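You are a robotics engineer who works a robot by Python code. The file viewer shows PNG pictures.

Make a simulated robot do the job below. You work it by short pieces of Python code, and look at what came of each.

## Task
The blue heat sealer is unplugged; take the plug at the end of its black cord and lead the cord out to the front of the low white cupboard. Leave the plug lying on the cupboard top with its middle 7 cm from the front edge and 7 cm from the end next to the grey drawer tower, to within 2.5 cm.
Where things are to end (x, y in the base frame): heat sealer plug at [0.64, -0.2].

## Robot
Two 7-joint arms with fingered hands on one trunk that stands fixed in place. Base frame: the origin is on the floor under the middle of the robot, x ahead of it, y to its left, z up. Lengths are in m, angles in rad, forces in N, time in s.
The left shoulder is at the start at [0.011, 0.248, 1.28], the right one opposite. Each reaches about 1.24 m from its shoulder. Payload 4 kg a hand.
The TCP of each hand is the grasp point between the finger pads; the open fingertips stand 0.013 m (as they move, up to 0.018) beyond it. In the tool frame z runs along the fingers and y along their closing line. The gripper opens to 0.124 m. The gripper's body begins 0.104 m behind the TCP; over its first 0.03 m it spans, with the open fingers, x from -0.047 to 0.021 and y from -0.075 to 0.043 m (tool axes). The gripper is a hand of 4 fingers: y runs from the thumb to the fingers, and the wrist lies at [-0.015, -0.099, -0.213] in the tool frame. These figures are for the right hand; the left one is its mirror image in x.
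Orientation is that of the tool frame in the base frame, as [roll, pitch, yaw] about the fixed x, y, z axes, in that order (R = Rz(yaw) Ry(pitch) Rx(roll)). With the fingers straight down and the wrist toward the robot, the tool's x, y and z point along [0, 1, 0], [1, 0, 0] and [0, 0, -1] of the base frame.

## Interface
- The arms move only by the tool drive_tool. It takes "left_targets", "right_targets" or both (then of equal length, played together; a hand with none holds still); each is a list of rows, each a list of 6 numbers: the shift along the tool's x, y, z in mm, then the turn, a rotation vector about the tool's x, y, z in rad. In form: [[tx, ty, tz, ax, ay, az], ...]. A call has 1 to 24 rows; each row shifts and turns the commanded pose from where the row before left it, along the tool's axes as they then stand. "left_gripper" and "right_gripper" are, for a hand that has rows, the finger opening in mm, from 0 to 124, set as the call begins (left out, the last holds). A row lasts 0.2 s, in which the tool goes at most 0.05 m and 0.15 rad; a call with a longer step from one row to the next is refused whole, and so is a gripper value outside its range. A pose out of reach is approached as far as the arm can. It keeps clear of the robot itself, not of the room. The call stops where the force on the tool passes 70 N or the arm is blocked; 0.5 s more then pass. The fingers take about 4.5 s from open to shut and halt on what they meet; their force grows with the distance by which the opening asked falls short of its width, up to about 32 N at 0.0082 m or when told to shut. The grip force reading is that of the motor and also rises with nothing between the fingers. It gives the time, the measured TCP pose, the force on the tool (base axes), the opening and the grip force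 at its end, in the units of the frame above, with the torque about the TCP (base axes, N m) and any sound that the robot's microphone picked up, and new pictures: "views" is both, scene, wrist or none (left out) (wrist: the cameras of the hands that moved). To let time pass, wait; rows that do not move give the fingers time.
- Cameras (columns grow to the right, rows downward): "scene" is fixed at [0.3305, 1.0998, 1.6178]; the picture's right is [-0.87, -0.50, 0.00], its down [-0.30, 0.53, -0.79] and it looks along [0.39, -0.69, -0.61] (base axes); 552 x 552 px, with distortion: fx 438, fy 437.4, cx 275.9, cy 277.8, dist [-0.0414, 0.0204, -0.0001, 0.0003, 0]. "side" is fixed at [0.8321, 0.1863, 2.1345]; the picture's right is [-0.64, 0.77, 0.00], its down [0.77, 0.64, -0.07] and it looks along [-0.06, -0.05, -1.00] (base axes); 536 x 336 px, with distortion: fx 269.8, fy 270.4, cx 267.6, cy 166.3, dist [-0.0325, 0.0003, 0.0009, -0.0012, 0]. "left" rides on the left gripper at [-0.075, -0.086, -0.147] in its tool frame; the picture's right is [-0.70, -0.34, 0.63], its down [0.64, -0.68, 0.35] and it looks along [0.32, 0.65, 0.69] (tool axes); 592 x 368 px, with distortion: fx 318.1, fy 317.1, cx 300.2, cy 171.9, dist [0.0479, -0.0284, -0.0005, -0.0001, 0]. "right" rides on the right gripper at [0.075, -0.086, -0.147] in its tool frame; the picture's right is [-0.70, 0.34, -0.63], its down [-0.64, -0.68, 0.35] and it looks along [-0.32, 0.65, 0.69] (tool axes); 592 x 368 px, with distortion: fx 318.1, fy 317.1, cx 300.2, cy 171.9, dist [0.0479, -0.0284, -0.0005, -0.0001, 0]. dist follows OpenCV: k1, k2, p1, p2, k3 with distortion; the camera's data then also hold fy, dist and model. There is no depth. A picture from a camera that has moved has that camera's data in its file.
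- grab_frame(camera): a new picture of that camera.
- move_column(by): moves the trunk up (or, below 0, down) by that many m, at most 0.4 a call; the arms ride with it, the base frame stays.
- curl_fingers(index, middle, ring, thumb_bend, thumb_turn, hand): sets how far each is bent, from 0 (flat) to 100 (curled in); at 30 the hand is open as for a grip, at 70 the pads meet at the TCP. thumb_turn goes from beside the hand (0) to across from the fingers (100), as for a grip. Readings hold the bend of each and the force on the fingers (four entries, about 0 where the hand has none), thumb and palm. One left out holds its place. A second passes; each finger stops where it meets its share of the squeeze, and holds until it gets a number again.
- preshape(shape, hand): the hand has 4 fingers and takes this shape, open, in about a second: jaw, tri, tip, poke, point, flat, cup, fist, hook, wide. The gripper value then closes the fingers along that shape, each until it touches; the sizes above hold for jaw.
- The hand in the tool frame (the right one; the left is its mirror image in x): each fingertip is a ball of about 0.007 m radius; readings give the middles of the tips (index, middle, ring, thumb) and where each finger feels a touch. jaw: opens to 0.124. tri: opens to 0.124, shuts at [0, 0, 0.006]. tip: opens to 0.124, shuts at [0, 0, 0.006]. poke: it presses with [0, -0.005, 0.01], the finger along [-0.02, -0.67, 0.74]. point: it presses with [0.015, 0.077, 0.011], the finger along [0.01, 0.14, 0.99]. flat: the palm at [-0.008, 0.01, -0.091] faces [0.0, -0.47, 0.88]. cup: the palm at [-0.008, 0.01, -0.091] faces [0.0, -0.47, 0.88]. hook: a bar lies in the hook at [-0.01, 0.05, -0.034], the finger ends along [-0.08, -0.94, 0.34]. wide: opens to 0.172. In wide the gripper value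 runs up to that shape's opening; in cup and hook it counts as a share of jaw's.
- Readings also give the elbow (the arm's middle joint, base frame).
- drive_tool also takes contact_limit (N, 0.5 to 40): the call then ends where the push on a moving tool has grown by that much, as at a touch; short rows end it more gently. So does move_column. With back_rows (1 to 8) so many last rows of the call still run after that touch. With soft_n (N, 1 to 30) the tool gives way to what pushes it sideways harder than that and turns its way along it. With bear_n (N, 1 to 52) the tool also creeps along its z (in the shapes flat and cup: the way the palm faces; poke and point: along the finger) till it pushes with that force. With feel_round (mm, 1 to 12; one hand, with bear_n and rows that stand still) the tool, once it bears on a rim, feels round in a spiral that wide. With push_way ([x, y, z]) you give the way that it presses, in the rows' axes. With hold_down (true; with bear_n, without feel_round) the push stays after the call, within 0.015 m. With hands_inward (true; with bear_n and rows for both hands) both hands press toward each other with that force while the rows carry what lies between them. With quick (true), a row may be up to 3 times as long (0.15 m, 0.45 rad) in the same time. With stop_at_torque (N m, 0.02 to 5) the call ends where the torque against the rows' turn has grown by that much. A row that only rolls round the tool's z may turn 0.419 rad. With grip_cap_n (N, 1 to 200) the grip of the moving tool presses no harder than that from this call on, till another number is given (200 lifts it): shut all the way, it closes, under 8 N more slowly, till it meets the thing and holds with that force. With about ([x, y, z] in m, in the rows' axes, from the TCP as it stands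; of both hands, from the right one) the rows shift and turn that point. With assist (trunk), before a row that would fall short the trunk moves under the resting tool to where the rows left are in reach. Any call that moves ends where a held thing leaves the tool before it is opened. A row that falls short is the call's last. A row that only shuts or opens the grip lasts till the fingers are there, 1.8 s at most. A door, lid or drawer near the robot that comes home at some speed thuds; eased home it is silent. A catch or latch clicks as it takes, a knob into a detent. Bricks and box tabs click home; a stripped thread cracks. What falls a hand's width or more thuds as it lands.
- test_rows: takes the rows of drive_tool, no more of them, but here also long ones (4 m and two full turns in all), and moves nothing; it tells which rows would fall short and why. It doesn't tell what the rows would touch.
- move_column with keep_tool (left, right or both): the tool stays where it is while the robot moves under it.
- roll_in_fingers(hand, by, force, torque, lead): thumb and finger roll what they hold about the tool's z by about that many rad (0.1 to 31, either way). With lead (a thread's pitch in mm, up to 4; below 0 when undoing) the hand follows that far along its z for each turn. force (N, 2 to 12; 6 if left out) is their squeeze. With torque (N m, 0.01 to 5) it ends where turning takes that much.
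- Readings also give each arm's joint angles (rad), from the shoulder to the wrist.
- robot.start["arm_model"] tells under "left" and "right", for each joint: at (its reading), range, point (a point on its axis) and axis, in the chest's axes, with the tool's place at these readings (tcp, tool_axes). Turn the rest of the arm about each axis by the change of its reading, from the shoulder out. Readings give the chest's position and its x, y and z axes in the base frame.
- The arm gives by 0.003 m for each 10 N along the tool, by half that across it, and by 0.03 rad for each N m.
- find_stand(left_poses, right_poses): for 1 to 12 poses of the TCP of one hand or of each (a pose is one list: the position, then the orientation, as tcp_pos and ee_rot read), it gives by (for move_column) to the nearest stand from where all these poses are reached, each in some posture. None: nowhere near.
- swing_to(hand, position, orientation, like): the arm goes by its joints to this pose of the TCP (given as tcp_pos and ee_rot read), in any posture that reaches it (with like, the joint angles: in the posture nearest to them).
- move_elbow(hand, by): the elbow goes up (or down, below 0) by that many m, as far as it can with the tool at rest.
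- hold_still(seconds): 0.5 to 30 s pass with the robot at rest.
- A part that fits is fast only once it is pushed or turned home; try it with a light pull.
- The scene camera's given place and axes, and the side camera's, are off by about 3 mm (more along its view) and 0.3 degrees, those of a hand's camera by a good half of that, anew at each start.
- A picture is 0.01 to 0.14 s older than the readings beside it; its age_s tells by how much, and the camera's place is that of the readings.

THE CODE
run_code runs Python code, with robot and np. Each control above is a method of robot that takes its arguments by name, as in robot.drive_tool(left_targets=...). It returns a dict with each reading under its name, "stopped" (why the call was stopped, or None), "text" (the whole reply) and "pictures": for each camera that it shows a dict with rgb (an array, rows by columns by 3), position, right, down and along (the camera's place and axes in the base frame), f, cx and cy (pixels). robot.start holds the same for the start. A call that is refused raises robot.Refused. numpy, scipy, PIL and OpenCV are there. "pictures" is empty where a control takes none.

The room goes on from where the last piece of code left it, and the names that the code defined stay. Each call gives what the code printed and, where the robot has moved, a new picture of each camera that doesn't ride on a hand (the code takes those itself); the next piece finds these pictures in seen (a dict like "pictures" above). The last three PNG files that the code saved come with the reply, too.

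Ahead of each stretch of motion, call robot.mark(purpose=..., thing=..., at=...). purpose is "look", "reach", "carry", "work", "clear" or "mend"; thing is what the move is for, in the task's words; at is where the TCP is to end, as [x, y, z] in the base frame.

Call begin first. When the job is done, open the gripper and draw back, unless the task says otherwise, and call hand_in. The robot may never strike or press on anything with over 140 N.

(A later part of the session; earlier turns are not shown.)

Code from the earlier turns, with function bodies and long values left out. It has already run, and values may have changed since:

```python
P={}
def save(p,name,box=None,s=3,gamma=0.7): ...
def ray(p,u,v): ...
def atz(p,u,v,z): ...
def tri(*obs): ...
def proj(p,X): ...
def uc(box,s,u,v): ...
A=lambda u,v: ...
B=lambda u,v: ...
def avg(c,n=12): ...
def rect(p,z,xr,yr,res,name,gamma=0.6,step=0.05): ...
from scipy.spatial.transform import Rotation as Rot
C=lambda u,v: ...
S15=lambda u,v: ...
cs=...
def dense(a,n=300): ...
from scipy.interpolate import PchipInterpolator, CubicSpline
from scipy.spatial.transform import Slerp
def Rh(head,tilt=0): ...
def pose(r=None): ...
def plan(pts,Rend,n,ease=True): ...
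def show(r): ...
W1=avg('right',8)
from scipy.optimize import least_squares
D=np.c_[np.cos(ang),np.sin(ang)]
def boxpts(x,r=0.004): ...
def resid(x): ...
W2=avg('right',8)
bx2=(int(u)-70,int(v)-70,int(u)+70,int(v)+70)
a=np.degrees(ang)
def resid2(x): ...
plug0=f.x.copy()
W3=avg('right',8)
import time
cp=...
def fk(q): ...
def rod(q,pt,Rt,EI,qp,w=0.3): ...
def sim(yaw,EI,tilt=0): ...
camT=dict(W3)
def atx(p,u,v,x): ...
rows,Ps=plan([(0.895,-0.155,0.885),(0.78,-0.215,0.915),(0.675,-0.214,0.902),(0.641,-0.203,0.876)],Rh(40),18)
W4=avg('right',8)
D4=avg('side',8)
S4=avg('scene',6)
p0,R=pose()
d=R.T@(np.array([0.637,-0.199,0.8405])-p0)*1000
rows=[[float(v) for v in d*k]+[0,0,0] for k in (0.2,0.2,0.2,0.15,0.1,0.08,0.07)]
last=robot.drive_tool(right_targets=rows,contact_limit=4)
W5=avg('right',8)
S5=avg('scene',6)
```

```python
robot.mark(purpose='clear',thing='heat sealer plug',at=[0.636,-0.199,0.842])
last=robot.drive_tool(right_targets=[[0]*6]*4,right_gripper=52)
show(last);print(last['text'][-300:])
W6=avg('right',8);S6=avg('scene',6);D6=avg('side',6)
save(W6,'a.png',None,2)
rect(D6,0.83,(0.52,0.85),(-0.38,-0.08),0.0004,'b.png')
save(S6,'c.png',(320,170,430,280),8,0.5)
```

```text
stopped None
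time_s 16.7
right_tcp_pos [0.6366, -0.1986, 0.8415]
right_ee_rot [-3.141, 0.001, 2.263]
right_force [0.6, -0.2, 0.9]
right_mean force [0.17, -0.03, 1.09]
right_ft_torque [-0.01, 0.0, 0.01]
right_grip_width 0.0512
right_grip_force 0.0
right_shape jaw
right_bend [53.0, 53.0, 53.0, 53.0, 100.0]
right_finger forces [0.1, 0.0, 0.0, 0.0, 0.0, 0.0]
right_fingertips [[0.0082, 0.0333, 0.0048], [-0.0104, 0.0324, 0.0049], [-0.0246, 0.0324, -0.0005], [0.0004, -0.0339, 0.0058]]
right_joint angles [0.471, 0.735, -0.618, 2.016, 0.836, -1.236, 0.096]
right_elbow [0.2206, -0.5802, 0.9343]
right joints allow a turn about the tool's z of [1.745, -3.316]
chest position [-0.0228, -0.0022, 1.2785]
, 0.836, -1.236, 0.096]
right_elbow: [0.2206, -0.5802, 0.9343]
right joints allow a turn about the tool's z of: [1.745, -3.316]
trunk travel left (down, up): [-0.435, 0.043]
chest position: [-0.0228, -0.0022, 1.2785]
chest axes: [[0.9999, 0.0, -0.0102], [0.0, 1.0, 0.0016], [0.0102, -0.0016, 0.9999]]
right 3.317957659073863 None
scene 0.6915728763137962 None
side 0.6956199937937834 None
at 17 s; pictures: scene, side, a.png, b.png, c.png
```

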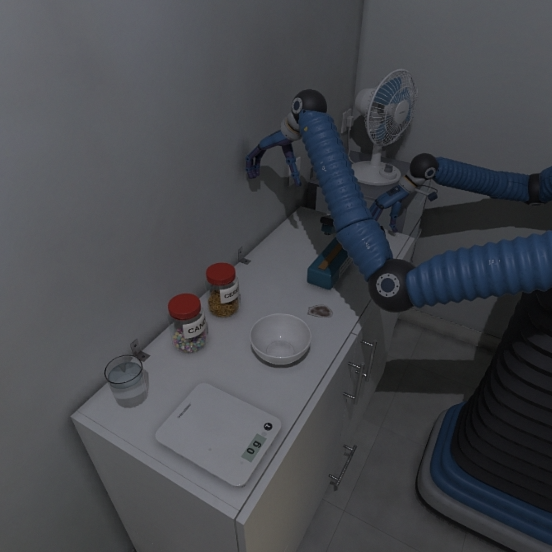

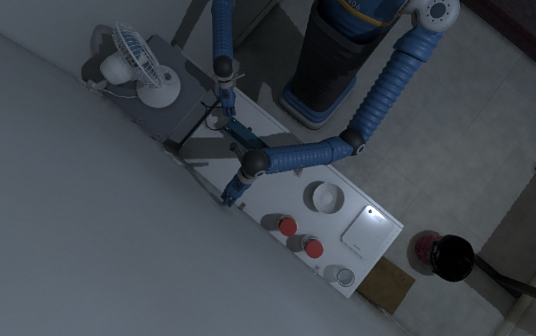

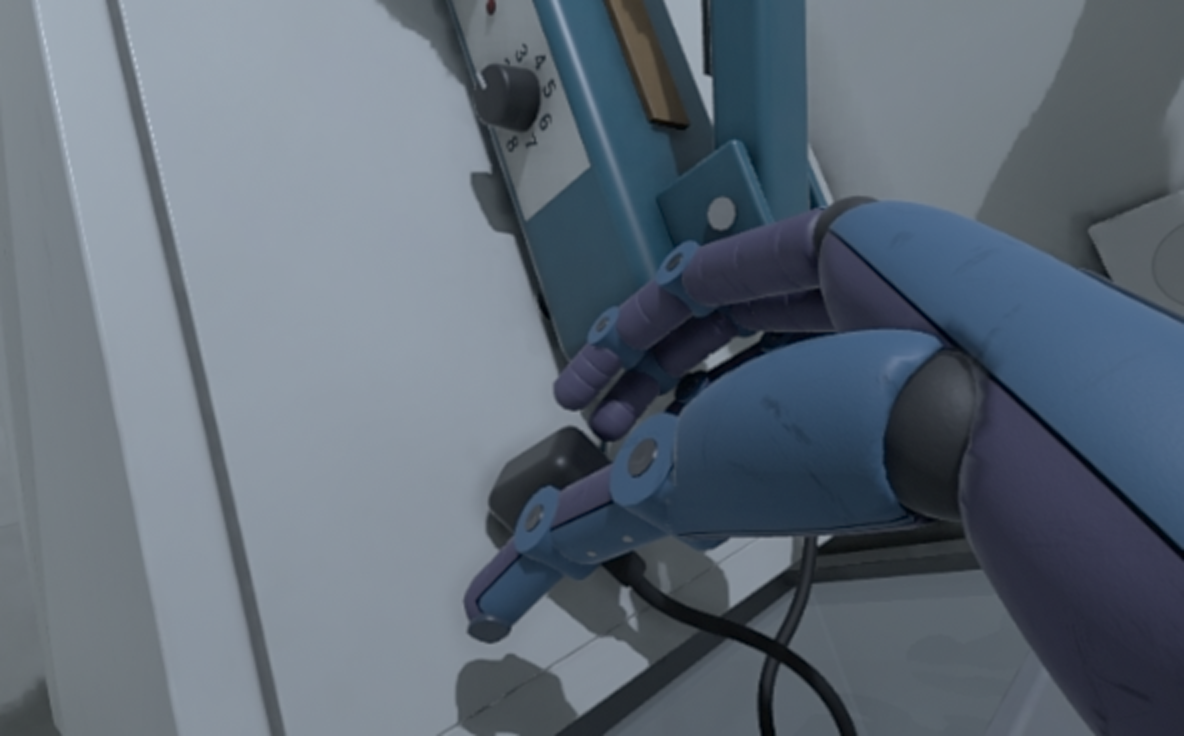

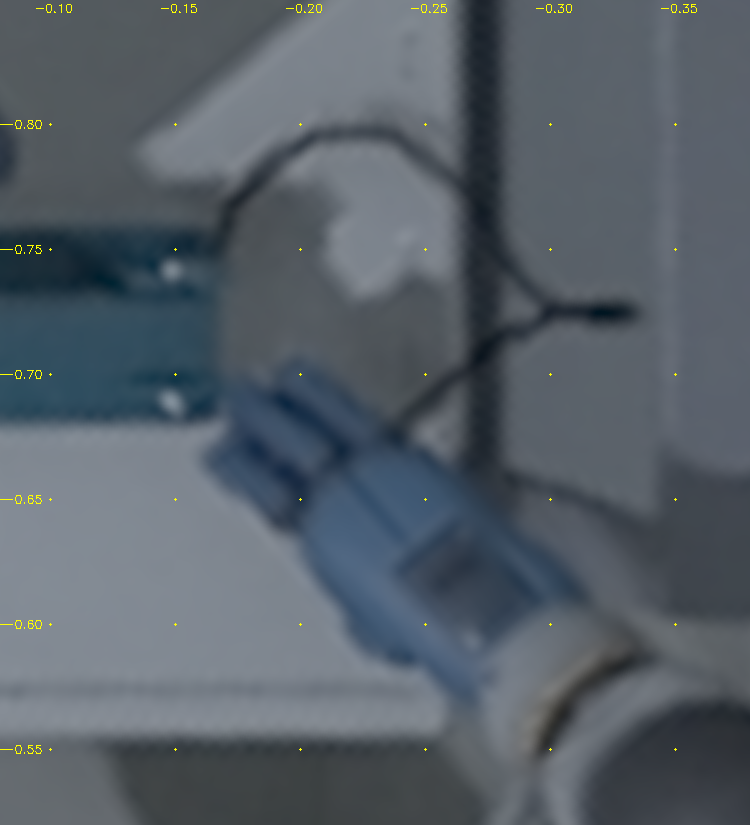

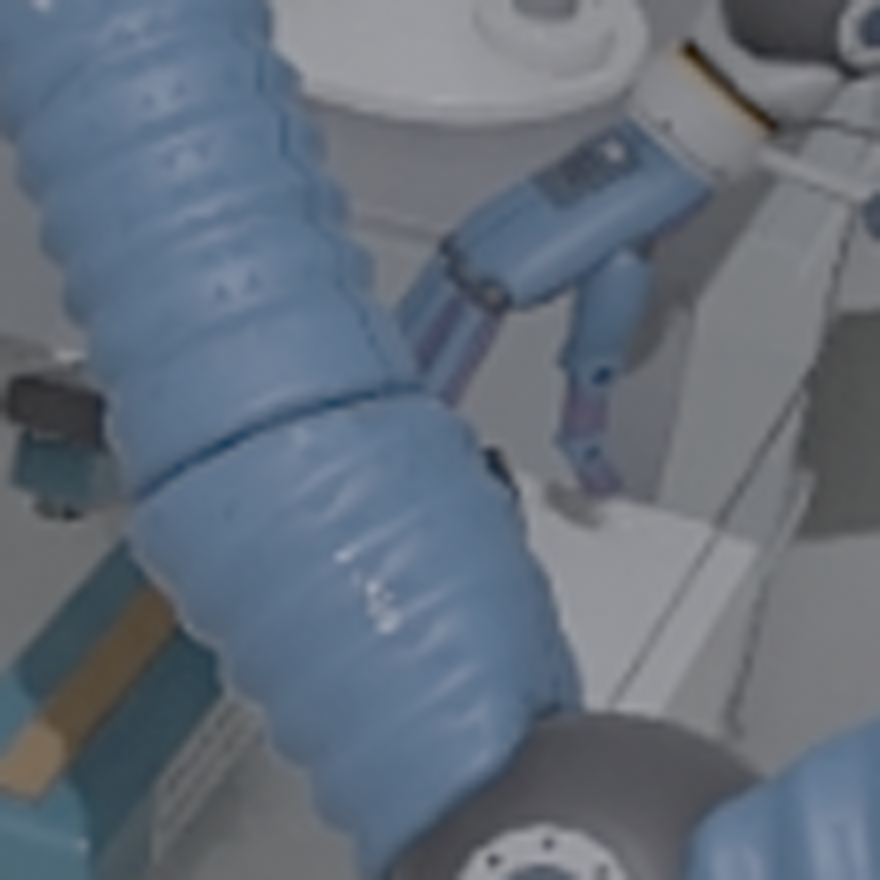

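```python
W6=avg('right',20)
bx6=(220,175,360,315)
im=np.clip(W6['rgb']*2.0,0,255)
save(im,'a.png',bx6,7,0.7)
```

```text
right 3.2502755210004617 None
at 17 s; pictures: a.png
```

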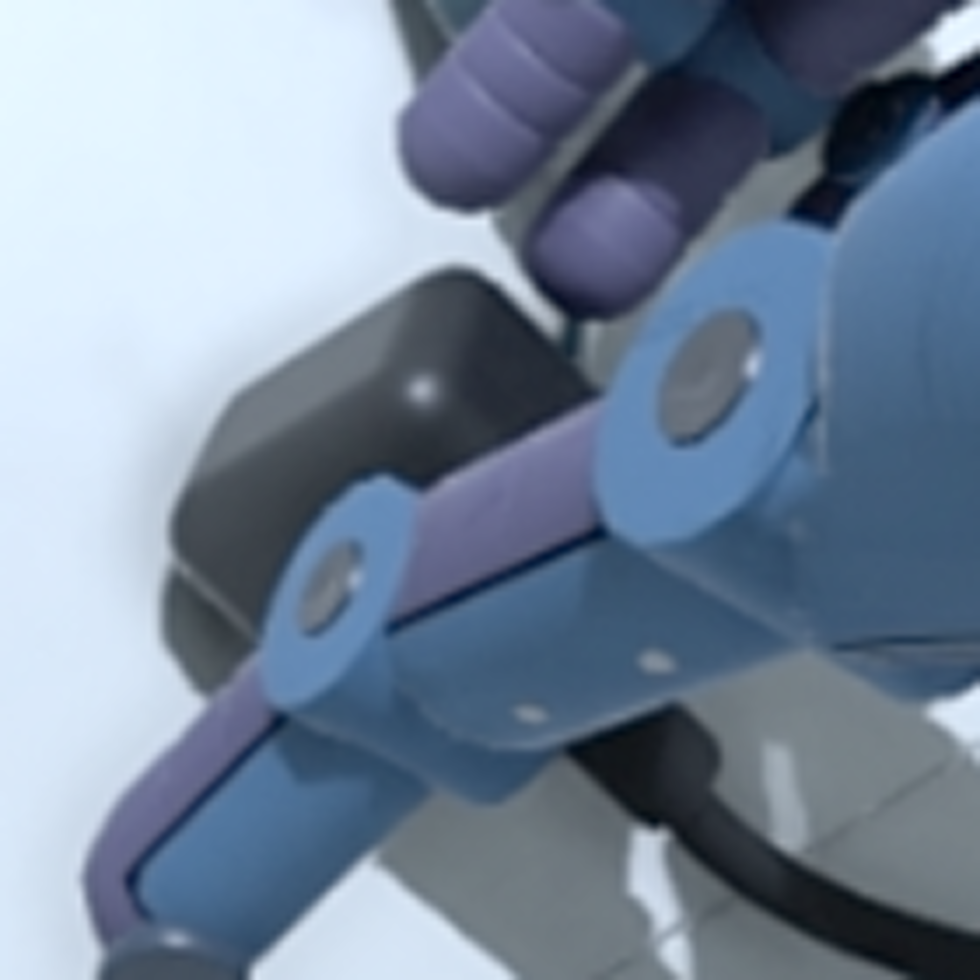

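```python
sil6=np.array([uc(bx6,7,*q) for q in [(595,390),(490,280),(458,266),(430,272),(245,383),(222,410),(175,500),(167,530),(180,562),(255,635)]])
m6=(a>=135)&(a<=315)
relief=np.array(uc(bx6,7,680,785))
Rp0=Rot.from_euler('xyz',plug0[3:6]).as_matrix()
print(proj(W2,plug0[:3]+np.array([[0,-l,0] for l in (0.03,0.034,0.038)])@Rp0.T),uc(bx2,7,775,735))
def mk(x): return np.r_[x[:6],plug0[6:9]]
def res6(x,zf):
    X=mk(x);pts=boxpts(X);uv=proj(W6,pts)+plug0[9:11]
    rp=0.004*W6['f']/np.dot(x[:3]-W6['position'],W6['along'])
    Rp=Rot.from_euler('xyz',x[3:6]).as_matrix()
    return np.r_[((uv@D.T).max(0)+rp-(sil6@D.T).max(0))[m6],0.5*(proj(W6,x[:3]+Rp@[0,-0.035,0])[0]-relief),(pts[:,2].min()-0.004-zf)/0.002]
for pit in (-1.5,-1.0):
    g=least_squares(res6,[0.645,-0.19,0.82,0,pit,0.7],args=(0.805,),x_scale=[.001]*3+[.03]*3)
    print(g.cost,g.x[:3].round(4),np.degrees(g.x[3:]).round(1),boxpts(mk(g.x))[:,2].min()-0.004)
    print(Rot.from_euler('xyz',g.x[3:6]).as_matrix().round(2))
p0,R=pose();print('tool',R.T@(g.x[:3]-p0));print(((boxpts(mk(g.x),0)-p0)@R).round(3))
```

```text
[[305.08040067 274.66833321]
 [309.14801153 278.10846941]
 [313.16024484 281.50355297]] (314.2857142857143, 280.57142857142856)
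0.6534381880947651 [ 0.651  -0.2038  0.8232] [  0.1 -76.3  32.6] 0.8049527797402339
[[ 0.2  -0.54 -0.82]
 [ 0.13  0.84 -0.53]
 [ 0.97  0.    0.24]]
0.5453186663672462 [ 0.6511 -0.2038  0.823 ] [ -1.1 -75.3  33.7] 0.8045889348915568
[[ 0.21 -0.54 -0.82]
 [ 0.14  0.84 -0.52]
 [ 0.97 -0.    0.25]]
tool [-0.01324681  0.00787174  0.01851574]
[[-0.032  0.012  0.038]
 [-0.03  -0.009  0.032]
 [ 0.004  0.016  0.038]
 [ 0.007 -0.005  0.032]
 [-0.033  0.021  0.005]
 [-0.031 -0.001 -0.001]
 [ 0.003  0.025  0.005]
 [ 0.006  0.004 -0.001]]
at 17 s; pictures: none, as the robot has not moved
```

```python
rows,Ps=plan([(0.6365,-0.199,0.872),(0.622,-0.21,0.93),(0.575,-0.245,1.0)],Rh(39.7),12)
print(Ps.round(3))
robot.mark(purpose='clear',thing='heat sealer plug',at=[0.575,-0.245,1.0])
last=robot.drive_tool(right_targets=rows,right_gripper=124)
show(last)
W7=avg('right',12);S7=avg('scene',6);D7=avg('side',8)
save(W7,'a.png',None,2)
rect(D7,0.823,(0.52,0.85),(-0.38,-0.08),0.0004,'b.png')
u,v=proj(W7,g.x[:3])[0];bx7=(int(u)-50,int(v)-50,int(u)+50,int(v)+50);print(bx7,u,v)
save(np.clip(W7['rgb']*1.5,0,255),'c.png',bx7,9,0.7)
```

```text
[[ 0.637 -0.199  0.842]
 [ 0.637 -0.199  0.85 ]
 [ 0.637 -0.199  0.863]
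 [ 0.636 -0.199  0.878]
 [ 0.633 -0.201  0.895]
 [ 0.629 -0.205  0.912]
 [ 0.622 -0.21   0.93 ]
 [ 0.614 -0.216  0.946]
 [ 0.605 -0.223  0.961]
 [ 0.596 -0.23   0.974]
 [ 0.587 -0.236  0.985]
 [ 0.58  -0.241  0.994]
 [ 0.575 -0.245  1.   ]]
stopped None
time_s 19.6
right_tcp_pos [0.5755, -0.2445, 1.0007]
right_ee_rot [-3.141, 0.001, 2.263]
right_force [0.2, -0.4, 0.8]
right_ft_torque [-0.02, -0.03, 0.02]
right_grip_width 0.1241
right_grip_force 0.0
right_shape jaw
right_bend [30.0, 30.0, 30.0, 30.0, 98.0]
right_finger forces [0.0, 0.0, 0.1, 0.0, 0.0, 0.0]
right_fingertips [[0.0084, 0.0686, 0.0044], [-0.0091, 0.0695, 0.0052], [-0.0252, 0.0699, 0.0], [0.0002, -0.0686, 0.0015]]
right_joint angles [0.557, 0.888, -0.469, 2.246, 1.058, -1.426, 0.206]
right_elbow [0.2171, -0.64, 1.0063]
right joints allow a turn about the tool's z of [2.269, -3.491]
chest position [-0.0231, -0.0028, 1.2785]
right 4.904656237357369 None
scene 0.6921111245946938 None
side 0.7235856204602218 None
(174, 170, 274, 270) 224.9189712402391 220.54545596520833
at 20 s; pictures: scene, side, a.png, b.png, c.png
```

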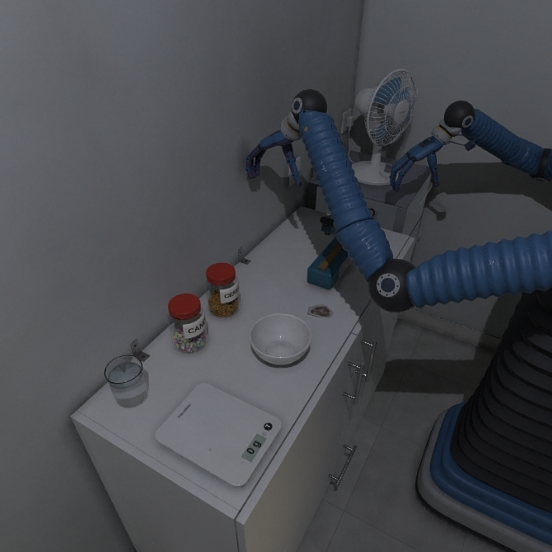

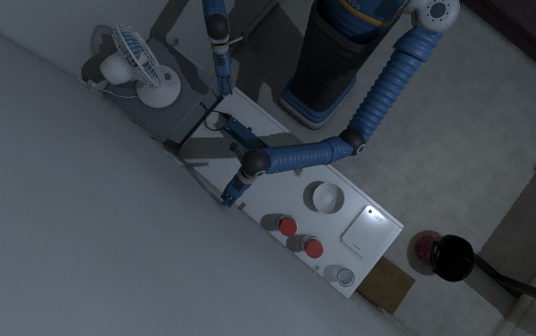

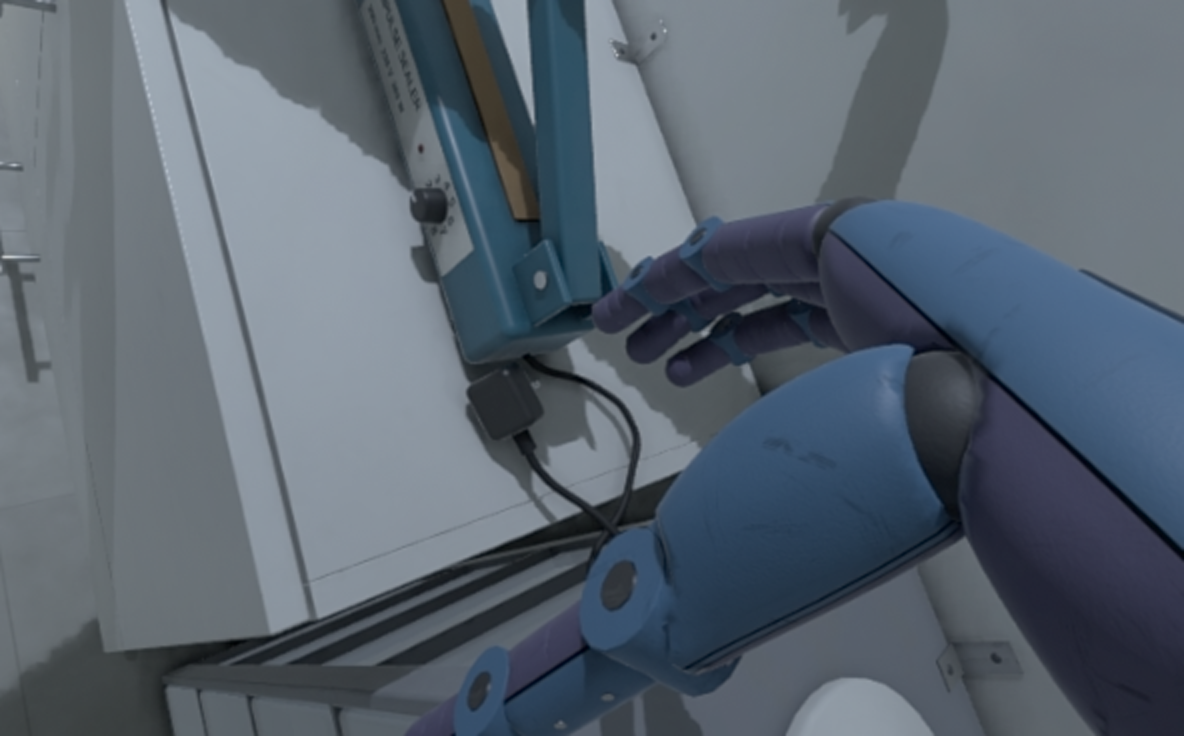

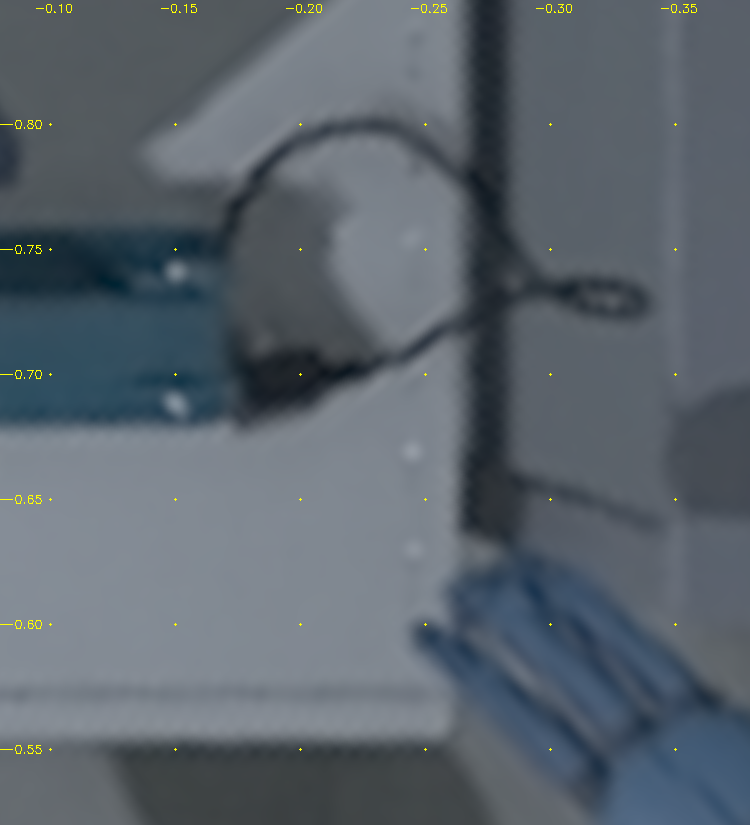

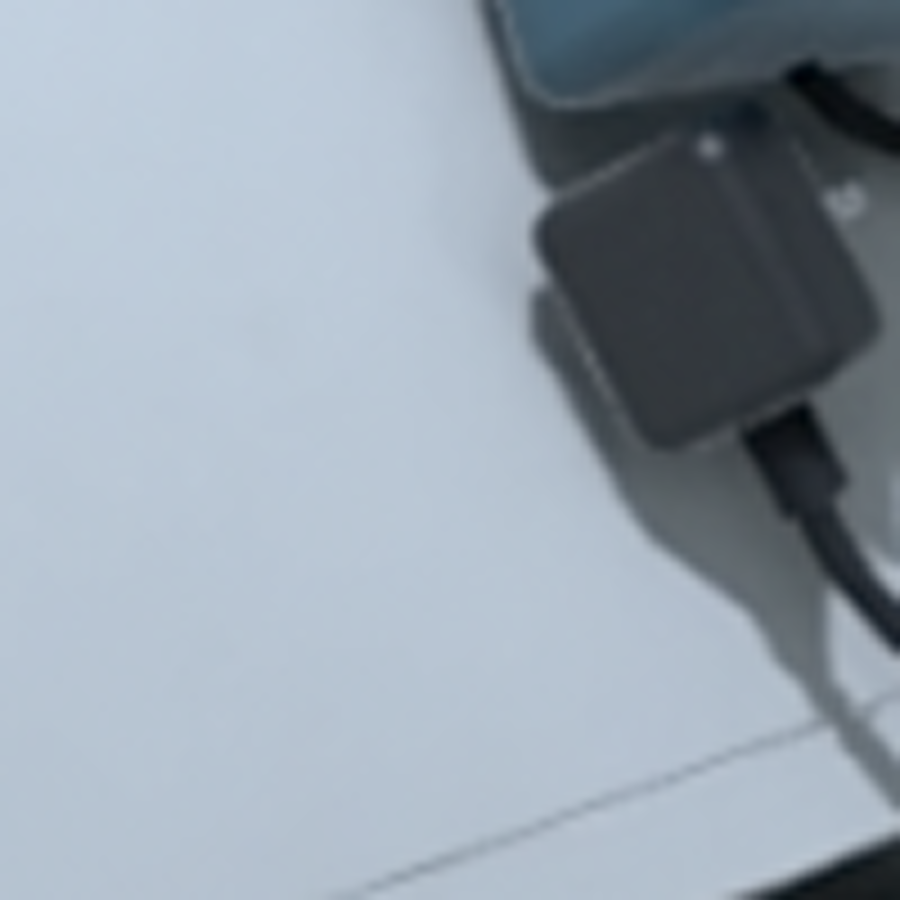

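```python
def w2(pts): return (np.array(pts,float)+.5)/2-.5
def rr(p,z,x1,y1,res,pts): return proj(p,[[x1-v*res,y1-u*res,z] for u,v in pts])
from scipy.ndimage import map_coordinates, gaussian_filter
def snap(p,pts,rad,sig):
    gimg=gaussian_filter(p['rgb'].mean(2),sig);pts=np.array(pts,float);t=np.gradient(pts,axis=0);t/=np.linalg.norm(t,axis=1)[:,None];n=np.c_[-t[:,1],t[:,0]]
    o=np.linspace(-rad,rad,41);out=[]
    for q,m in zip(pts,n):
        c=q+o[:,None]*m;v=map_coordinates(gimg,[c[:,1],c[:,0]],order=3,mode='nearest');i=v.argmin()
        out.append(c[i] if 0<i<40 else q)
    return np.array(out)
def ob(p,pts,hand=True): return (p,snap(p,pts,2 if hand else 1,1.5 if hand else 0.5))
obs0=[ob(P['right'],w2([(22,81),(40,85),(60,87),(85,85),(110,78),(140,66),(170,56),(190,55),(210,57),(240,66),(270,78),(300,90),(330,101),(360,107),(380,108),(396,98),(392,85),(380,72),(355,53),(330,37),(310,20),(289,2)])),
 ob(W1,w2([(456,733),(500,715),(545,691),(580,681),(625,676),(655,660),(685,628),(692,600),(682,575),(662,559)])),
 ob(W2,w2([(636,566),(655,579),(680,587),(715,580),(755,578),(790,594),(812,622),(820,655),(805,690),(780,722),(762,733)])),
 ob(P['side'],[uc((170,120),15,*q) for q in cs[[1,2,3,4,5,8,10,11,12,13]]],False),
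 ob(P['scene'],[uc((285,190),15,*q) for q in [(375,388),(410,360),(420,300),(450,245),(500,222),(550,230),(600,275),(635,330),(640,375)]],False)]
obs4=[ob(W4,w2([(637,568),(665,592),(700,606),(760,627),(785,643),(818,682),(838,730)])),ob(W4,w2([(746,532),(743,590),(735,640),(731,680),(742,715),(753,733)])),
 ob(D4,rr(D4,0.803,1.05,0.2,0.0006,[(645,465),(680,435),(720,427),(755,440),(780,468),(820,520),(860,558),(895,563),(918,548),(890,529),(850,537),(790,607),(770,625)]),False)]
obs6=[ob(W6,w2([(642,586),(670,607),(705,622),(745,635),(800,667),(830,698),(848,730)])),ob(W6,w2([(811,540),(803,590),(788,628),(767,685),(768,730)])),
 ob(D6,rr(D6,0.83,0.85,-0.08,0.0004,[(235,205),(280,162),(325,134),(380,132),(430,165),(515,275),(560,312),(600,312),(632,312)]),False),ob(D6,rr(D6,0.83,0.85,-0.08,0.0004,[(520,330),(450,378),(410,412)]),False)]
obs7=[ob(W7,w2([(528,359),(545,370),(580,379),(615,399),(635,430),(634,465),(625,505),(597,552)])),ob(W7,w2([(531,457),(550,482),(585,506),(605,523)])),
 ob(D7,rr(D7,0.823,0.85,-0.08,0.0004,[(235,215),(260,178),(310,135),(360,124),(410,135),(450,165),(520,250),(600,283),(645,300),(615,312),(440,332),(400,358),(360,370)]),False)]
def cdist(p,pts,X):
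    uv=proj(p,X);A_=uv[:-1];d=uv[1:]-A_
    t=np.clip(((pts[:,None]-A_)*d).sum(2)/((d*d).sum(1)+1e-12),0,1);e=pts[:,None]-(A_+t[...,None]*d)
    n=np.linalg.norm(e,axis=2);i=n.argmin(1);k=np.arange(len(pts))
    return n[k,i]*np.sign(d[i,0]*e[k,i,1]-d[i,1]*e[k,i,0])
print('exit',tri(C(18,80),(W7,*uc(bx7,9,800,72))))
def fitcurve(init,obs,root,end,enddir,n=22):
    dd=dense(np.array(init),400);s=np.r_[0,np.cumsum(np.linalg.norm(np.diff(dd,axis=0),axis=1))]
    X0=np.array([np.interp(np.linspace(0,s[-1],n),s,dd[:,k]) for k in range(3)]).T
    def r(x):
        X=x.reshape(-1,3);l=np.linalg.norm(np.diff(X,axis=0),axis=1)
        Xd=CubicSpline(np.arange(n),X)(np.linspace(0,n-1,3*n))
        return np.concatenate([cdist(p,q,Xd) for p,q in obs]+[(X[0]-root)*1000,(X[-1]-end)*1000,((X[-1]-X[-2])/l[-1]-enddir)*4,np.diff(l)*1000,np.diff(X,3,axis=0).ravel()*200,np.diff(X,2,axis=0).ravel()*60,np.clip(0.8055-X[:,2],0,1)*(X[:,1]>-0.27)*1000])
    o=least_squares(r,X0.ravel(),x_scale=0.001,max_nfev=60);X=o.x.reshape(-1,3)
    print('cost',o.cost,'len',np.linalg.norm(np.diff(X,axis=0),axis=1).sum());return X
root=tri(C(18,80),(W7,*uc(bx7,9,800,72)))[0]
X0=fitcurve(np.vstack([root,cp[1:]]),obs0,root,plug0[:3]+Rp0@[0,-0.035,0],Rp0[:,1]);print(X0.round(3))
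R4=Rot.from_euler('z',2.263-1.373).as_matrix();c4=np.array([0.6412,-0.2012,0.8734])+R4@(plug0[:3]-[0.9163,-0.1315,0.8421])
X4=fitcurve([root,(0.77,-0.185,0.806),(0.79,-0.23,0.806),(0.75,-0.275,0.81),(0.718,-0.31,0.83),(0.725,-0.322,0.855),(0.735,-0.29,0.872),(0.70,-0.255,0.868),c4+R4@Rp0@[0,-0.035,0]],obs4,root,c4+R4@Rp0@[0,-0.035,0],(R4@Rp0)[:,1]);print(X4.round(3))
W8=avg('right',8);print('change',np.abs(gaussian_filter((W8['rgb']-W7['rgb']).mean(2),1))[170:270,200:330].max())
```

```text
exit (array([ 0.7206, -0.1615,  0.8229]), [0.0012, 0.0012])
cost 34.33451624589439 len 0.39275933788772355
[[ 0.721 -0.162  0.823]
 [ 0.738 -0.17   0.814]
 [ 0.758 -0.174  0.809]
 [ 0.779 -0.176  0.806]
 [ 0.8   -0.177  0.805]
 [ 0.82  -0.18   0.805]
 [ 0.837 -0.187  0.805]
 [ 0.849 -0.202  0.805]
 [ 0.86  -0.217  0.805]
 [ 0.87  -0.232  0.805]
 [ 0.877 -0.248  0.808]
 [ 0.883 -0.264  0.812]
 [ 0.894 -0.277  0.815]
 [ 0.908 -0.286  0.818]
 [ 0.924 -0.285  0.821]
 [ 0.934 -0.272  0.82 ]
 [ 0.935 -0.254  0.819]
 [ 0.931 -0.237  0.818]
 [ 0.923 -0.22   0.82 ]
 [ 0.915 -0.203  0.825]
 [ 0.911 -0.185  0.83 ]
 [ 0.912 -0.166  0.833]]
cost 64.07728311044936 len 0.38859427881722713
[[ 0.721 -0.162  0.823]
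 [ 0.741 -0.167  0.816]
 [ 0.76  -0.177  0.813]
 [ 0.777 -0.19   0.814]
 [ 0.789 -0.207  0.818]
 [ 0.794 -0.226  0.821]
 [ 0.791 -0.245  0.821]
 [ 0.778 -0.259  0.816]
 [ 0.761 -0.265  0.812]
 [ 0.746 -0.272  0.815]
 [ 0.739 -0.283  0.827]
 [ 0.73  -0.297  0.832]
 [ 0.723 -0.312  0.839]
 [ 0.722 -0.321  0.852]
 [ 0.726 -0.318  0.868]
 [ 0.727 -0.303  0.874]
 [ 0.723 -0.286  0.871]
 [ 0.717 -0.27   0.867]
 [ 0.708 -0.255  0.867]
 [ 0.691 -0.25   0.864]
 [ 0.676 -0.242  0.864]
 [ 0.666 -0.227  0.864]]
right 2.2103111574110215 None
change 2.9246750047229266
at 20 s; pictures: none, as the robot has not moved
```

```python
src='''
import numpy as np
from scipy.spatial.transform import Rotation as Rot
import itertools
def skew(v):
    S=np.zeros(v.shape[:-1]+(3,3));S[...,0,1]=-v[...,2];S[...,0,2]=v[...,1];S[...,1,0]=v[...,2];S[...,1,2]=-v[...,0];S[...,2,0]=-v[...,1];S[...,2,1]=v[...,0];return S
BOX=[(np.array([0.55,-0.268,0]),np.array([1.0,0.83,0.8035])),(np.array([0.613,-0.7,0]),np.array([1.0,-0.326,0.882])),(np.array([0.687,-0.157,0.7]),np.array([0.76,0.14,0.858]))]
class Cord:
    def __init__(s,X,pc,Rp,EI=1e-3,gj=0.7,w=0.25,W=0.3,mu=0.5,muc=0.5):
        s.X=X;s.n=n=len(X);s.seg=np.vstack([np.diff(X,axis=0),pc-X[-1]]);s.Rp=Rp
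        l=np.linalg.norm(s.seg,axis=1);s.L=L=l[:-1].mean();t=s.seg/l[:,None]
        tt=t[:,:,None]*t[:,None,:];s.K=EI/L*(np.eye(3)+(gj-1)*tt);s.q0=np.zeros((n,3))
        sg=np.array(list(itertools.product([-1,1],repeat=3)))
        loc=np.vstack([[0,0,0],sg*[0.015,0.016,0.009],[[0.0095,0,-0.029],[-0.0095,0,-0.029]]])
        s.off=np.vstack([s.seg[:-1],s.seg[:-1]/2,s.seg[-1]+loc@Rp.T]);s.body=np.r_[np.arange(n-1),np.arange(n-1),[n-1]*11]
        s.ic=2*(n-1);s.rad=np.r_[[0.0025]*s.ic,[0.002]*11];s.wt=np.r_[[w*L/2]*s.ic,W,[0]*10];s.mu=np.r_[[muc]*s.ic,[mu]*11]
        s.mask=(s.body[:,None]>=np.arange(n)[None]).astype(float);s.kc=300.
        s.sp=np.r_[np.arange(n-1)+1,np.arange(n-1)+.5];s.pair=np.triu(np.abs(s.sp[:,None]-s.sp[None])>2.5)
    def fk(s,q):
        Rq=Rot.from_rotvec(q).as_matrix();R=np.empty((s.n+1,3,3));R[0]=np.eye(3)
        for i in range(s.n): R[i+1]=R[i]@Rq[i]
        p=s.X[0]+np.vstack([np.zeros(3),np.cumsum(np.einsum('nij,nj->ni',R[1:],s.seg),0)])
        return p,R,p[s.body]+np.einsum('nij,nj->ni',R[1:][s.body],s.off)
    def con(s,x):
        best=np.full(len(x),9.);nn=np.zeros_like(x)
        for lo,hi in BOX:
            c=x-(lo+hi)/2;d=np.abs(c)-(hi-lo)/2;o=np.maximum(d,0);no=np.linalg.norm(o,axis=1);sd=no+np.minimum(d.max(1),0)
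            nv=np.where(no[:,None]>0,o/(no[:,None]+1e-15),np.eye(3)[d.argmax(1)])*np.sign(c)
            m=sd<best;best[m]=sd[m];nn[m]=nv[m]
        return np.maximum(s.rad-best,0),nn
    def ev(s,q,hold,fr,der=True):
        p,R,x=s.fk(q);dq=q-s.q0;Kq=np.einsum('nij,nj->ni',s.K,dq);pen,nn=s.con(x)
        xp,Nf,nf,vis=fr;dx=x-xp;dt=dx-(dx*nf).sum(1)[:,None]*nf;sn=np.sqrt((dt*dt).sum(1)+1e-9)
        E=0.5*(dq*Kq).sum()+s.wt@x[:,2]+0.5*s.kc*pen@pen+Nf@sn+0.5*vis*(dx*dx).sum()
        xc=x[:s.ic];dv=xc[:,None]-xc[None];dn=np.linalg.norm(dv,axis=2);I,Jx=np.nonzero(s.pair&(dn<0.008));pp=0.008-dn[I,Jx];E+=25*pp@pp
        if hold is not None:
            ep=x[s.ic]-hold[0];er=Rot.from_matrix(R[-1]@s.Rp@hold[1].T).as_rotvec();E+=500*ep@ep+1.0*er@er
        if not der: return E
        th=np.linalg.norm(q,axis=1)[:,None,None]+1e-9;S=skew(q);Jl=np.eye(3)+(1-np.cos(th))/th**2*S+(th-np.sin(th))/th**3*S@S;Aw=R[:-1]@Jl
        J=(-skew(x[:,None]-p[None,:-1])@Aw[None]*s.mask[:,:,None,None]).transpose(0,2,1,3).reshape(len(x),3,-1)
        gx=-s.kc*pen[:,None]*nn+(Nf/sn)[:,None]*dt+vis*dx;gx[:,2]+=s.wt
        Hx=(s.kc*(pen>0))[:,None,None]*nn[:,:,None]*nn[:,None]+(Nf/sn)[:,None,None]*(np.eye(3)-nf[:,:,None]*nf[:,None]-0.9*dt[:,:,None]*dt[:,None]/(sn**2)[:,None,None])+vis*np.eye(3)
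        Jf=J.reshape(-1,3*s.n);g=Jf.T@gx.ravel()+Kq.ravel();H=Jf.T@(Hx@J).reshape(-1,3*s.n)
        for i in range(s.n): H[3*i:3*i+3,3*i:3*i+3]+=s.K[i]
        for i,j,d in zip(I,Jx,pp):
            v=(dv[i,j]/dn[i,j])@(J[i]-J[j]);g-=50*d*v;H+=50*np.outer(v,v)
        if hold is not None:
            Jr=Aw.transpose(1,0,2).reshape(3,-1);g+=1000*J[s.ic].T@ep+2*Jr.T@er;H+=1000*J[s.ic].T@J[s.ic]+2*Jr.T@Jr;s.F=1000*ep;s.M=2*er
        return E,g,H
    def step(s,q,hold=None,vis=0.02,outer=2,it=25):
        xp=s.fk(q)[2]
        for o in range(outer):
            pen,nn=s.con(s.fk(q)[2]);fr=(xp,s.mu*s.kc*pen,nn,vis)
            for k in range(it):
                E,g,H=s.ev(q,hold,fr);d=-np.linalg.solve(H,g)
                if -g@d<1e-9: break
                a=1.;d=d.reshape(-1,3)
                while a>1e-3 and s.ev(q+a*d,hold,fr,False)>E: a*=0.4
                q=q+a*d
        return q
    def plug(s,q):
        p,R,x=s.fk(q);return x[s.ic],R[-1]@s.Rp
    def settle(s,q,n=60):
        for i in range(n):
            x=s.fk(q)[2];q=s.step(q,None,vis=0.1,it=12)
            if i>3 and np.abs(s.fk(q)[2]-x).max()<1.0e-4: break
        return q
    def en(s,q): dq=q-s.q0;return 0.5*np.einsum('ni,nij,nj',dq,s.K,dq)
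'''
exec(src)
import os;print(os.cpu_count())
carry=dense(np.array([(0.9163,-0.1315,0.8421),(0.895,-0.155,0.885),(0.78,-0.215,0.915),(0.675,-0.214,0.902),(0.6412,-0.2012,0.8734)]),25)
offp=plug0[:3]-carry[0]
def score(m,q,obs):
    p=m.fk(q)[0][:-1];return np.sqrt(np.mean(np.concatenate([cdist(c,u,p)*np.dot(p[10]-c['position'],c['along'])/c['f']*1000 for c,u in obs])**2))
def replay(**kw):
    m=Cord(X0,plug0[:3],Rp0,**kw);q=np.zeros((m.n,3))
    for i,c in enumerate(carry):
        Rz=Rot.from_euler('z',0.89*i/24).as_matrix();h=(c+Rz@offp+[0,0,0.001],Rz@Rp0);q=m.step(q,h)
    for i in range(3): q=m.step(q,h)
    return m,q
t0=time.time()
for gj in (0.2,0.5,1.0):
  for w in (0.05,0.25):
    m,q=replay(gj=gj,w=w,muc=0.3);print(gj,w,round(score(m,q,obs4),2),m.F.round(3),m.M.round(4),round(time.time()-t0,1))
```

```text
2
0.2 0.05 18.17 [ 0.068 -0.073 -0.28 ] [-0.001  -0.0045 -0.0039] 0.2
0.2 0.25 13.34 [ 0.069 -0.089 -0.336] [ 0.0018 -0.0008 -0.0054] 0.4
0.5 0.05 12.53 [ 0.1   -0.087 -0.257] [-0.0012 -0.0083 -0.0038] 0.6
0.5 0.25 8.75 [ 0.104 -0.103 -0.314] [ 0.0018 -0.0046 -0.0052] 0.8
1.0 0.05 7.5 [ 0.135 -0.121 -0.242] [-0.0026 -0.0103 -0.0049] 1.1
1.0 0.25 4.29 [ 0.138 -0.138 -0.306] [ 0.0008 -0.0064 -0.0063] 1.3
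at 20 s; pictures: none, as the robot has not moved
```

```python
sil7=np.array([uc(bx7,9,*q) for q in [(532,235),(545,205),(680,130),(735,105),(775,115),(800,150),(880,315),(872,345),(810,388),(675,452),(645,440)]])
silD7=rr(D7,0.823,0.85,-0.08,0.0004,[(238,425),(240,372),(315,348),(328,398)])
def res7(x):
    X=mk(x);pts=boxpts(X);out=[]
    for p,s,o,w in((W7,sil7,plug0[9:11],1),(D7,silD7,plug0[13:15],0.7)):
        rp=0.004*p['f']/np.dot(x[:3]-p['position'],p['along']);out+=list(w*(((proj(p,pts)+o)@D.T).max(0)+rp-(s@D.T).max(0)))
    return np.r_[out,proj(W7,x[:3]+Rot.from_euler('xyz',x[3:6]).as_matrix()@[0,-0.035,0])[0]+plug0[9:11]-uc(bx7,9,818,505),(pts[:,2].min()-0.004-0.8045)/0.001]
g7=least_squares(res7,[0.695,-0.19,0.823,0,-1.2,0.3],x_scale=[.001]*3+[.03]*3);print(g7.cost,g7.x[:3].round(4),np.degrees(g7.x[3:]).round(1))
h7=(g7.x[:3],Rot.from_euler('xyz',g7.x[3:]).as_matrix());h6=(g.x[:3],Rot.from_euler('xyz',g.x[3:]).as_matrix())
def move(m,q,h1,n=6):
    h0=m.plug(q);sl=Slerp([0,1],Rot.from_matrix([h0[1],h1[1]]))
    for t in np.linspace(0,1,n+1)[1:]: q=m.step(q,(h0[0]+t*(h1[0]-h0[0]),sl(t).as_matrix()))
    return m.step(q,h1)
def up(h,d=0.002): return (h[0]+[0,0,d],h[1])
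def replay2(al,**kw):
    X=X0.copy();zl=np.linspace(X0[0,2],0.835,len(X));X[:,2]+=al*(zl-X[:,2])
    m=Cord(X,plug0[:3],Rp0,**kw);q=np.zeros((m.n,3))
    q=move(m,q,(plug0[:3]+[0,0,.001],Rp0),2);s0=score(m,q,obs0)
    for i,c in enumerate(carry):
        Rz=Rot.from_euler('z',0.89*i/24).as_matrix();h=(c+Rz@offp+[0,0,0.001],Rz@Rp0);q=m.step(q,h)
    q=m.step(q,h);s4=score(m,q,obs4)
    q=move(m,q,(h[0]+[-0.005,0.002,-0.031],h[1]),3)
    q=move(m,q,up(h6));s6=score(m,q,obs6);F6=m.F.copy()
    q=move(m,q,up(h7));s7=score(m,q,obs7)
    return m,q,np.array([s0,s4,s6,s7]),F6
res=[];t0=time.time()
for al,gj,w,muc in itertools.product((0,0.6,1),(0.7,1,1.5,2.5),(0.1,0.25,0.5),(0.1,0.5)):
    m,q,s,F6=replay2(al,gj=gj,w=w,muc=muc,W=0);res.append((np.linalg.norm(s),al,gj,w,muc,s.round(1),F6.round(3),m.F.round(3),m.M.round(4)))
res.sort(key=lambda r:r[0]);print(time.time()-t0)
for r in res[:12]: print(r)
```

```text
6.254409679552912 [ 0.6928 -0.1883  0.8241] [ 10.2 -72.8   5.2]
36.521687507629395
(np.float64(10.042945979896608), 0, 1.5, 0.25, 0.1, array([3.1, 5.9, 6.5, 3.7]), array([0.074, 0.181, 0.022]), array([0.088, 0.182, 0.027]), array([-0.0018,  0.0005,  0.0067]))
(np.float64(10.724641986954111), 0, 0.7, 0.5, 0.5, array([4.6, 6. , 5.9, 4.8]), array([-0.016,  0.307, -0.051]), array([ 0.048,  0.287, -0.032]), array([0.0022, 0.0005, 0.0063]))
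(np.float64(11.0377178275884), 0.6, 0.7, 0.5, 0.5, array([6.2, 4.4, 5.8, 5.5]), array([-0.023,  0.385, -0.056]), array([ 0.067,  0.345, -0.045]), array([0.0015, 0.0014, 0.0081]))
(np.float64(11.090976237404739), 0, 1, 0.5, 0.1, array([4.6, 6.1, 6. , 5.4]), array([ 0.079,  0.123, -0.032]), array([ 0.074,  0.124, -0.009]), array([0.0054, 0.0004, 0.0056]))
(np.float64(11.246815082319769), 0, 1, 0.25, 0.5, array([3.1, 4.2, 7.1, 7. ]), array([ 0.012,  0.307, -0.016]), array([0.062, 0.206, 0.007]), array([-0.0012, -0.0003,  0.0032]))
(np.float64(11.253238148129352), 0, 0.7, 0.25, 0.5, array([3.2, 6.2, 7.1, 5.3]), array([-0.018,  0.307, -0.037]), array([ 0.047,  0.273, -0.017]), array([ 0.    , -0.0003,  0.0058]))
(np.float64(11.321310234175087), 0, 2.5, 0.1, 0.1, array([2.5, 6.1, 8. , 4.4]), array([0.074, 0.166, 0.079]), array([0.084, 0.136, 0.086]), array([-0.0064,  0.0001,  0.0042]))
(np.float64(11.562798062125037), 1, 0.7, 0.5, 0.5, array([6.9, 4.1, 6.4, 5.4]), array([-0.028,  0.421, -0.046]), array([ 0.076,  0.376, -0.039]), array([0.0004, 0.0015, 0.0088]))
(np.float64(11.683789396415888), 0, 1, 0.5, 0.5, array([4.4, 5.9, 6.2, 6.6]), array([ 0.017,  0.304, -0.028]), array([ 0.067,  0.22 , -0.015]), array([0.0018, 0.0007, 0.004 ]))
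(np.float64(12.029195157316629), 0, 2.5, 0.25, 0.1, array([3. , 7. , 6.8, 6.4]), array([0.097, 0.102, 0.025]), array([0.089, 0.028, 0.012]), array([0.0042, 0.0022, 0.0023]))
(np.float64(12.398107067371978), 0, 1, 0.25, 0.1, array([3.2, 4.3, 8.8, 6.9]), array([0.081, 0.13 , 0.005]), array([0.08 , 0.162, 0.011]), array([-0.0022, -0.0003,  0.0082]))
(np.float64(12.411207646830897), 0.6, 0.7, 0.5, 0.1, array([6.3, 4.5, 6.9, 6.7]), array([ 0.091,  0.113, -0.05 ]), array([ 0.081,  0.097, -0.031]), array([0.0081, 0.001 , 0.0067]))
at 20 s; pictures: none, as the robot has not moved
```

```python
def setbox(ty):
    BOX[:]=[(np.array([0.55,-0.268,0]),np.array([1.0,0.83,0.8035])),(np.array([0.613,-0.7,0]),np.array([1.0,ty,0.882])),(np.array([0.687,-0.157,0.7]),np.array([0.76,0.14,0.858]))]
res=[];t0=time.time()
for ty,gj,w,muc in itertools.product((-0.334,-0.342,-0.36),(0.7,1,1.5,2.5),(0.15,0.25,0.4),(0.1,0.5)):
    setbox(ty);m,q,s,F6=replay2(0,gj=gj,w=w,muc=muc,W=0);res.append((round(float(np.linalg.norm(s)),1),ty,gj,w,muc,s.round(1),F6.round(3),m.F.round(3),m.M.round(4)))
res.sort(key=lambda r:r[0]);print(time.time()-t0)
for r in res[:14]: print(*r)
```

```text
30.266592025756836
8.0 -0.334 1 0.25 0.1 [3.2 4.3 4.9 3.5] [0.087 0.047 0.002] [ 0.09  -0.024  0.005] [ 0.0025 -0.0001  0.0028]
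8.8 -0.342 1 0.25 0.1 [3.2 4.3 5.8 3.9] [ 0.103 -0.102 -0.01 ] [ 0.094 -0.119 -0.003] [ 0.0038 -0.0001  0.0009]
8.8 -0.36 1 0.25 0.1 [3.2 4.3 5.8 3.9] [ 0.103 -0.102 -0.01 ] [ 0.094 -0.119 -0.003] [ 0.0038 -0.0001  0.0009]
8.9 -0.334 0.7 0.4 0.1 [4.1 4.8 4.6 4.3] [ 0.072  0.046 -0.041] [ 0.068  0.008 -0.022] [0.0048 0.     0.0027]
9.0 -0.342 1 0.25 0.5 [3.1 4.3 5.9 4.3] [ 0.102 -0.103 -0.009] [ 0.09  -0.123 -0.003] [ 0.0037 -0.0001  0.0003]
9.0 -0.36 1 0.25 0.5 [3.1 4.3 5.9 4.3] [ 0.102 -0.103 -0.009] [ 0.09  -0.123 -0.003] [ 0.0037 -0.0001  0.0003]
9.2 -0.334 1.5 0.25 0.1 [3.1 5.9 4.7 4.3] [0.097 0.033 0.015] [ 0.097 -0.094  0.005] [0.0032 0.0007 0.0009]
9.3 -0.334 1.5 0.15 0.1 [2.7 5.5 6.  3.6] [0.092 0.037 0.045] [ 0.101 -0.081  0.038] [ 0.0003 -0.0001  0.0016]
9.3 -0.342 1 0.15 0.1 [2.7 5.4 5.9 3.9] [ 0.102 -0.097  0.021] [ 0.096 -0.113  0.024] [ 0.0015 -0.0008  0.0012]
9.3 -0.36 1 0.15 0.1 [2.7 5.4 5.9 3.9] [ 0.102 -0.097  0.021] [ 0.096 -0.113  0.024] [ 0.0015 -0.0008  0.0012]
9.4 -0.342 1 0.15 0.5 [2.7 5.4 5.9 4. ] [ 0.102 -0.097  0.021] [ 0.094 -0.114  0.025] [ 0.0015 -0.0008  0.001 ]
9.4 -0.36 1 0.15 0.5 [2.7 5.4 5.9 4. ] [ 0.102 -0.097  0.021] [ 0.094 -0.114  0.025] [ 0.0015 -0.0008  0.001 ]
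9.6 -0.342 0.7 0.4 0.1 [4.1 4.8 5.8 4.3] [ 0.092 -0.092 -0.05 ] [ 0.079 -0.103 -0.03 ] [0.0056 0.0001 0.0006]
9.6 -0.36 0.7 0.4 0.1 [4.1 4.8 5.8 4.3] [ 0.092 -0.092 -0.05 ] [ 0.079 -0.103 -0.03 ] [0.0056 0.0001 0.0006]
at 20 s; pictures: none, as the robot has not moved
```

```python
def replay3(ty,**kw):
    setbox(ty);m=Cord(X0,plug0[:3],Rp0,**kw);q=np.zeros((m.n,3))
    q=move(m,q,(plug0[:3]+[0,0,.001],Rp0),2)
    for i,c in enumerate(carry):
        if i%2: continue
        Rz=Rot.from_euler('z',0.89*i/24).as_matrix();h=(c+Rz@offp+[0,0,0.001],Rz@Rp0);q=m.step(q,h)
    q=move(m,q,(h[0]+[-0.005,0.002,-0.031],h[1]),2)
    q=move(m,q,up(h6,-0.001),4)
    return m,q
def desc(m,q):
    c,R=m.plug(q);yaw=np.degrees(np.arctan2(-R[0,1],R[1,1]));roll=np.degrees(np.arctan2(R[2,0],R[2,2]));pit=np.degrees(np.arcsin(R[2,1]))
    return '%s yaw %.0f roll %.0f nose %.0f'%(c.round(3),yaw,roll,pit)
res=[];t0=time.time()
for ty,muc,W,fr in itertools.product((-0.333,-0.337),(0.05,0.3),(0.25,0.45),(0.07,0.09,0.11,0.14)):
    kw=dict(gj=1,w=0.25,muc=muc,W=W,mu=fr/W)
    m,q=replay3(ty,**kw);q=m.settle(q,100)
    print(ty,muc,W,fr,desc(m,q),round(score(m,q,obs7),1),round(time.time()-t0))
```

```text
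-0.333 0.05 0.25 0.07 [ 0.684 -0.197  0.821] yaw 32 roll 90 nose 3 6.6 1
-0.333 0.05 0.25 0.09 [ 0.66  -0.21   0.824] yaw 37 roll 92 nose 16 11.7 2
-0.333 0.05 0.25 0.11 [ 0.653 -0.211  0.824] yaw 38 roll 92 nose 16 13.7 2
-0.333 0.05 0.25 0.14 [ 0.634 -0.232  0.817] yaw 58 roll 180 nose 12 21.7 3
-0.333 0.05 0.45 0.07 [ 0.76  -0.226  0.82 ] yaw 50 roll 88 nose 1 52.4 4
-0.333 0.05 0.45 0.09 [ 0.655 -0.206  0.82 ] yaw 40 roll 90 nose 1 9.8 4
-0.333 0.05 0.45 0.11 [ 0.651 -0.206  0.82 ] yaw 40 roll 90 nose 1 11.0 4
-0.333 0.05 0.45 0.14 [ 0.65  -0.206  0.82 ] yaw 40 roll 90 nose 1 11.5 5
-0.333 0.3 0.25 0.07 [ 0.675 -0.193  0.82 ] yaw 28 roll 90 nose 0 5.1 6
-0.333 0.3 0.25 0.09 [ 0.651 -0.203  0.82 ] yaw 39 roll 90 nose 0 11.3 6
-0.333 0.3 0.25 0.11 [ 0.65  -0.203  0.82 ] yaw 39 roll 90 nose 0 11.4 7
-0.333 0.3 0.25 0.14 [ 0.65  -0.204  0.82 ] yaw 39 roll 90 nose 0 11.6 7
-0.333 0.3 0.45 0.07 [ 0.666 -0.197  0.82 ] yaw 33 roll 90 nose 0 7.1 8
-0.333 0.3 0.45 0.09 [ 0.65  -0.203  0.82 ] yaw 39 roll 90 nose 0 11.3 9
-0.333 0.3 0.45 0.11 [ 0.65  -0.203  0.82 ] yaw 40 roll 90 nose 0 11.5 9
-0.333 0.3 0.45 0.14 [ 0.649 -0.204  0.82 ] yaw 39 roll 90 nose 0 11.6 10
-0.337 0.05 0.25 0.07 [ 0.679 -0.206  0.823] yaw 34 roll 91 nose 10 8.3 10
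-0.337 0.05 0.25 0.09 [ 0.645 -0.235  0.817] yaw 59 roll 180 nose 12 18.5 11
-0.337 0.05 0.25 0.11 [ 0.653 -0.212  0.825] yaw 33 roll 93 nose 20 16.2 12
-0.337 0.05 0.25 0.14 [ 0.652 -0.212  0.825] yaw 33 roll 93 nose 20 16.7 12
-0.337 0.05 0.45 0.07 [ 0.757 -0.229  0.82 ] yaw 50 roll 88 nose 1 50.7 13
-0.337 0.05 0.45 0.09 [ 0.653 -0.207  0.82 ] yaw 37 roll 90 nose 1 12.2 13
-0.337 0.05 0.45 0.11 [ 0.649 -0.206  0.82 ] yaw 37 roll 90 nose 1 13.8 14
-0.337 0.05 0.45 0.14 [ 0.649 -0.206  0.82 ] yaw 36 roll 90 nose 1 14.4 14
-0.337 0.3 0.25 0.07 [ 0.673 -0.198  0.82 ] yaw 28 roll 89 nose 1 6.7 15
-0.337 0.3 0.25 0.09 [ 0.65  -0.205  0.82 ] yaw 37 roll 90 nose 0 13.3 15
-0.337 0.3 0.25 0.11 [ 0.649 -0.205  0.82 ] yaw 37 roll 90 nose 0 13.5 16
-0.337 0.3 0.25 0.14 [ 0.649 -0.205  0.82 ] yaw 37 roll 90 nose 0 13.7 16
-0.337 0.3 0.45 0.07 [ 0.665 -0.201  0.82 ] yaw 33 roll 90 nose 1 8.6 17
-0.337 0.3 0.45 0.09 [ 0.65  -0.205  0.82 ] yaw 37 roll 90 nose 0 13.2 17
-0.337 0.3 0.45 0.11 [ 0.649 -0.205  0.82 ] yaw 37 roll 90 nose 0 13.4 18
-0.337 0.3 0.45 0.14 [ 0.649 -0.205  0.82 ] yaw 37 roll 90 nose 0 13.6 18
at 20 s; pictures: none, as the robot has not moved
```

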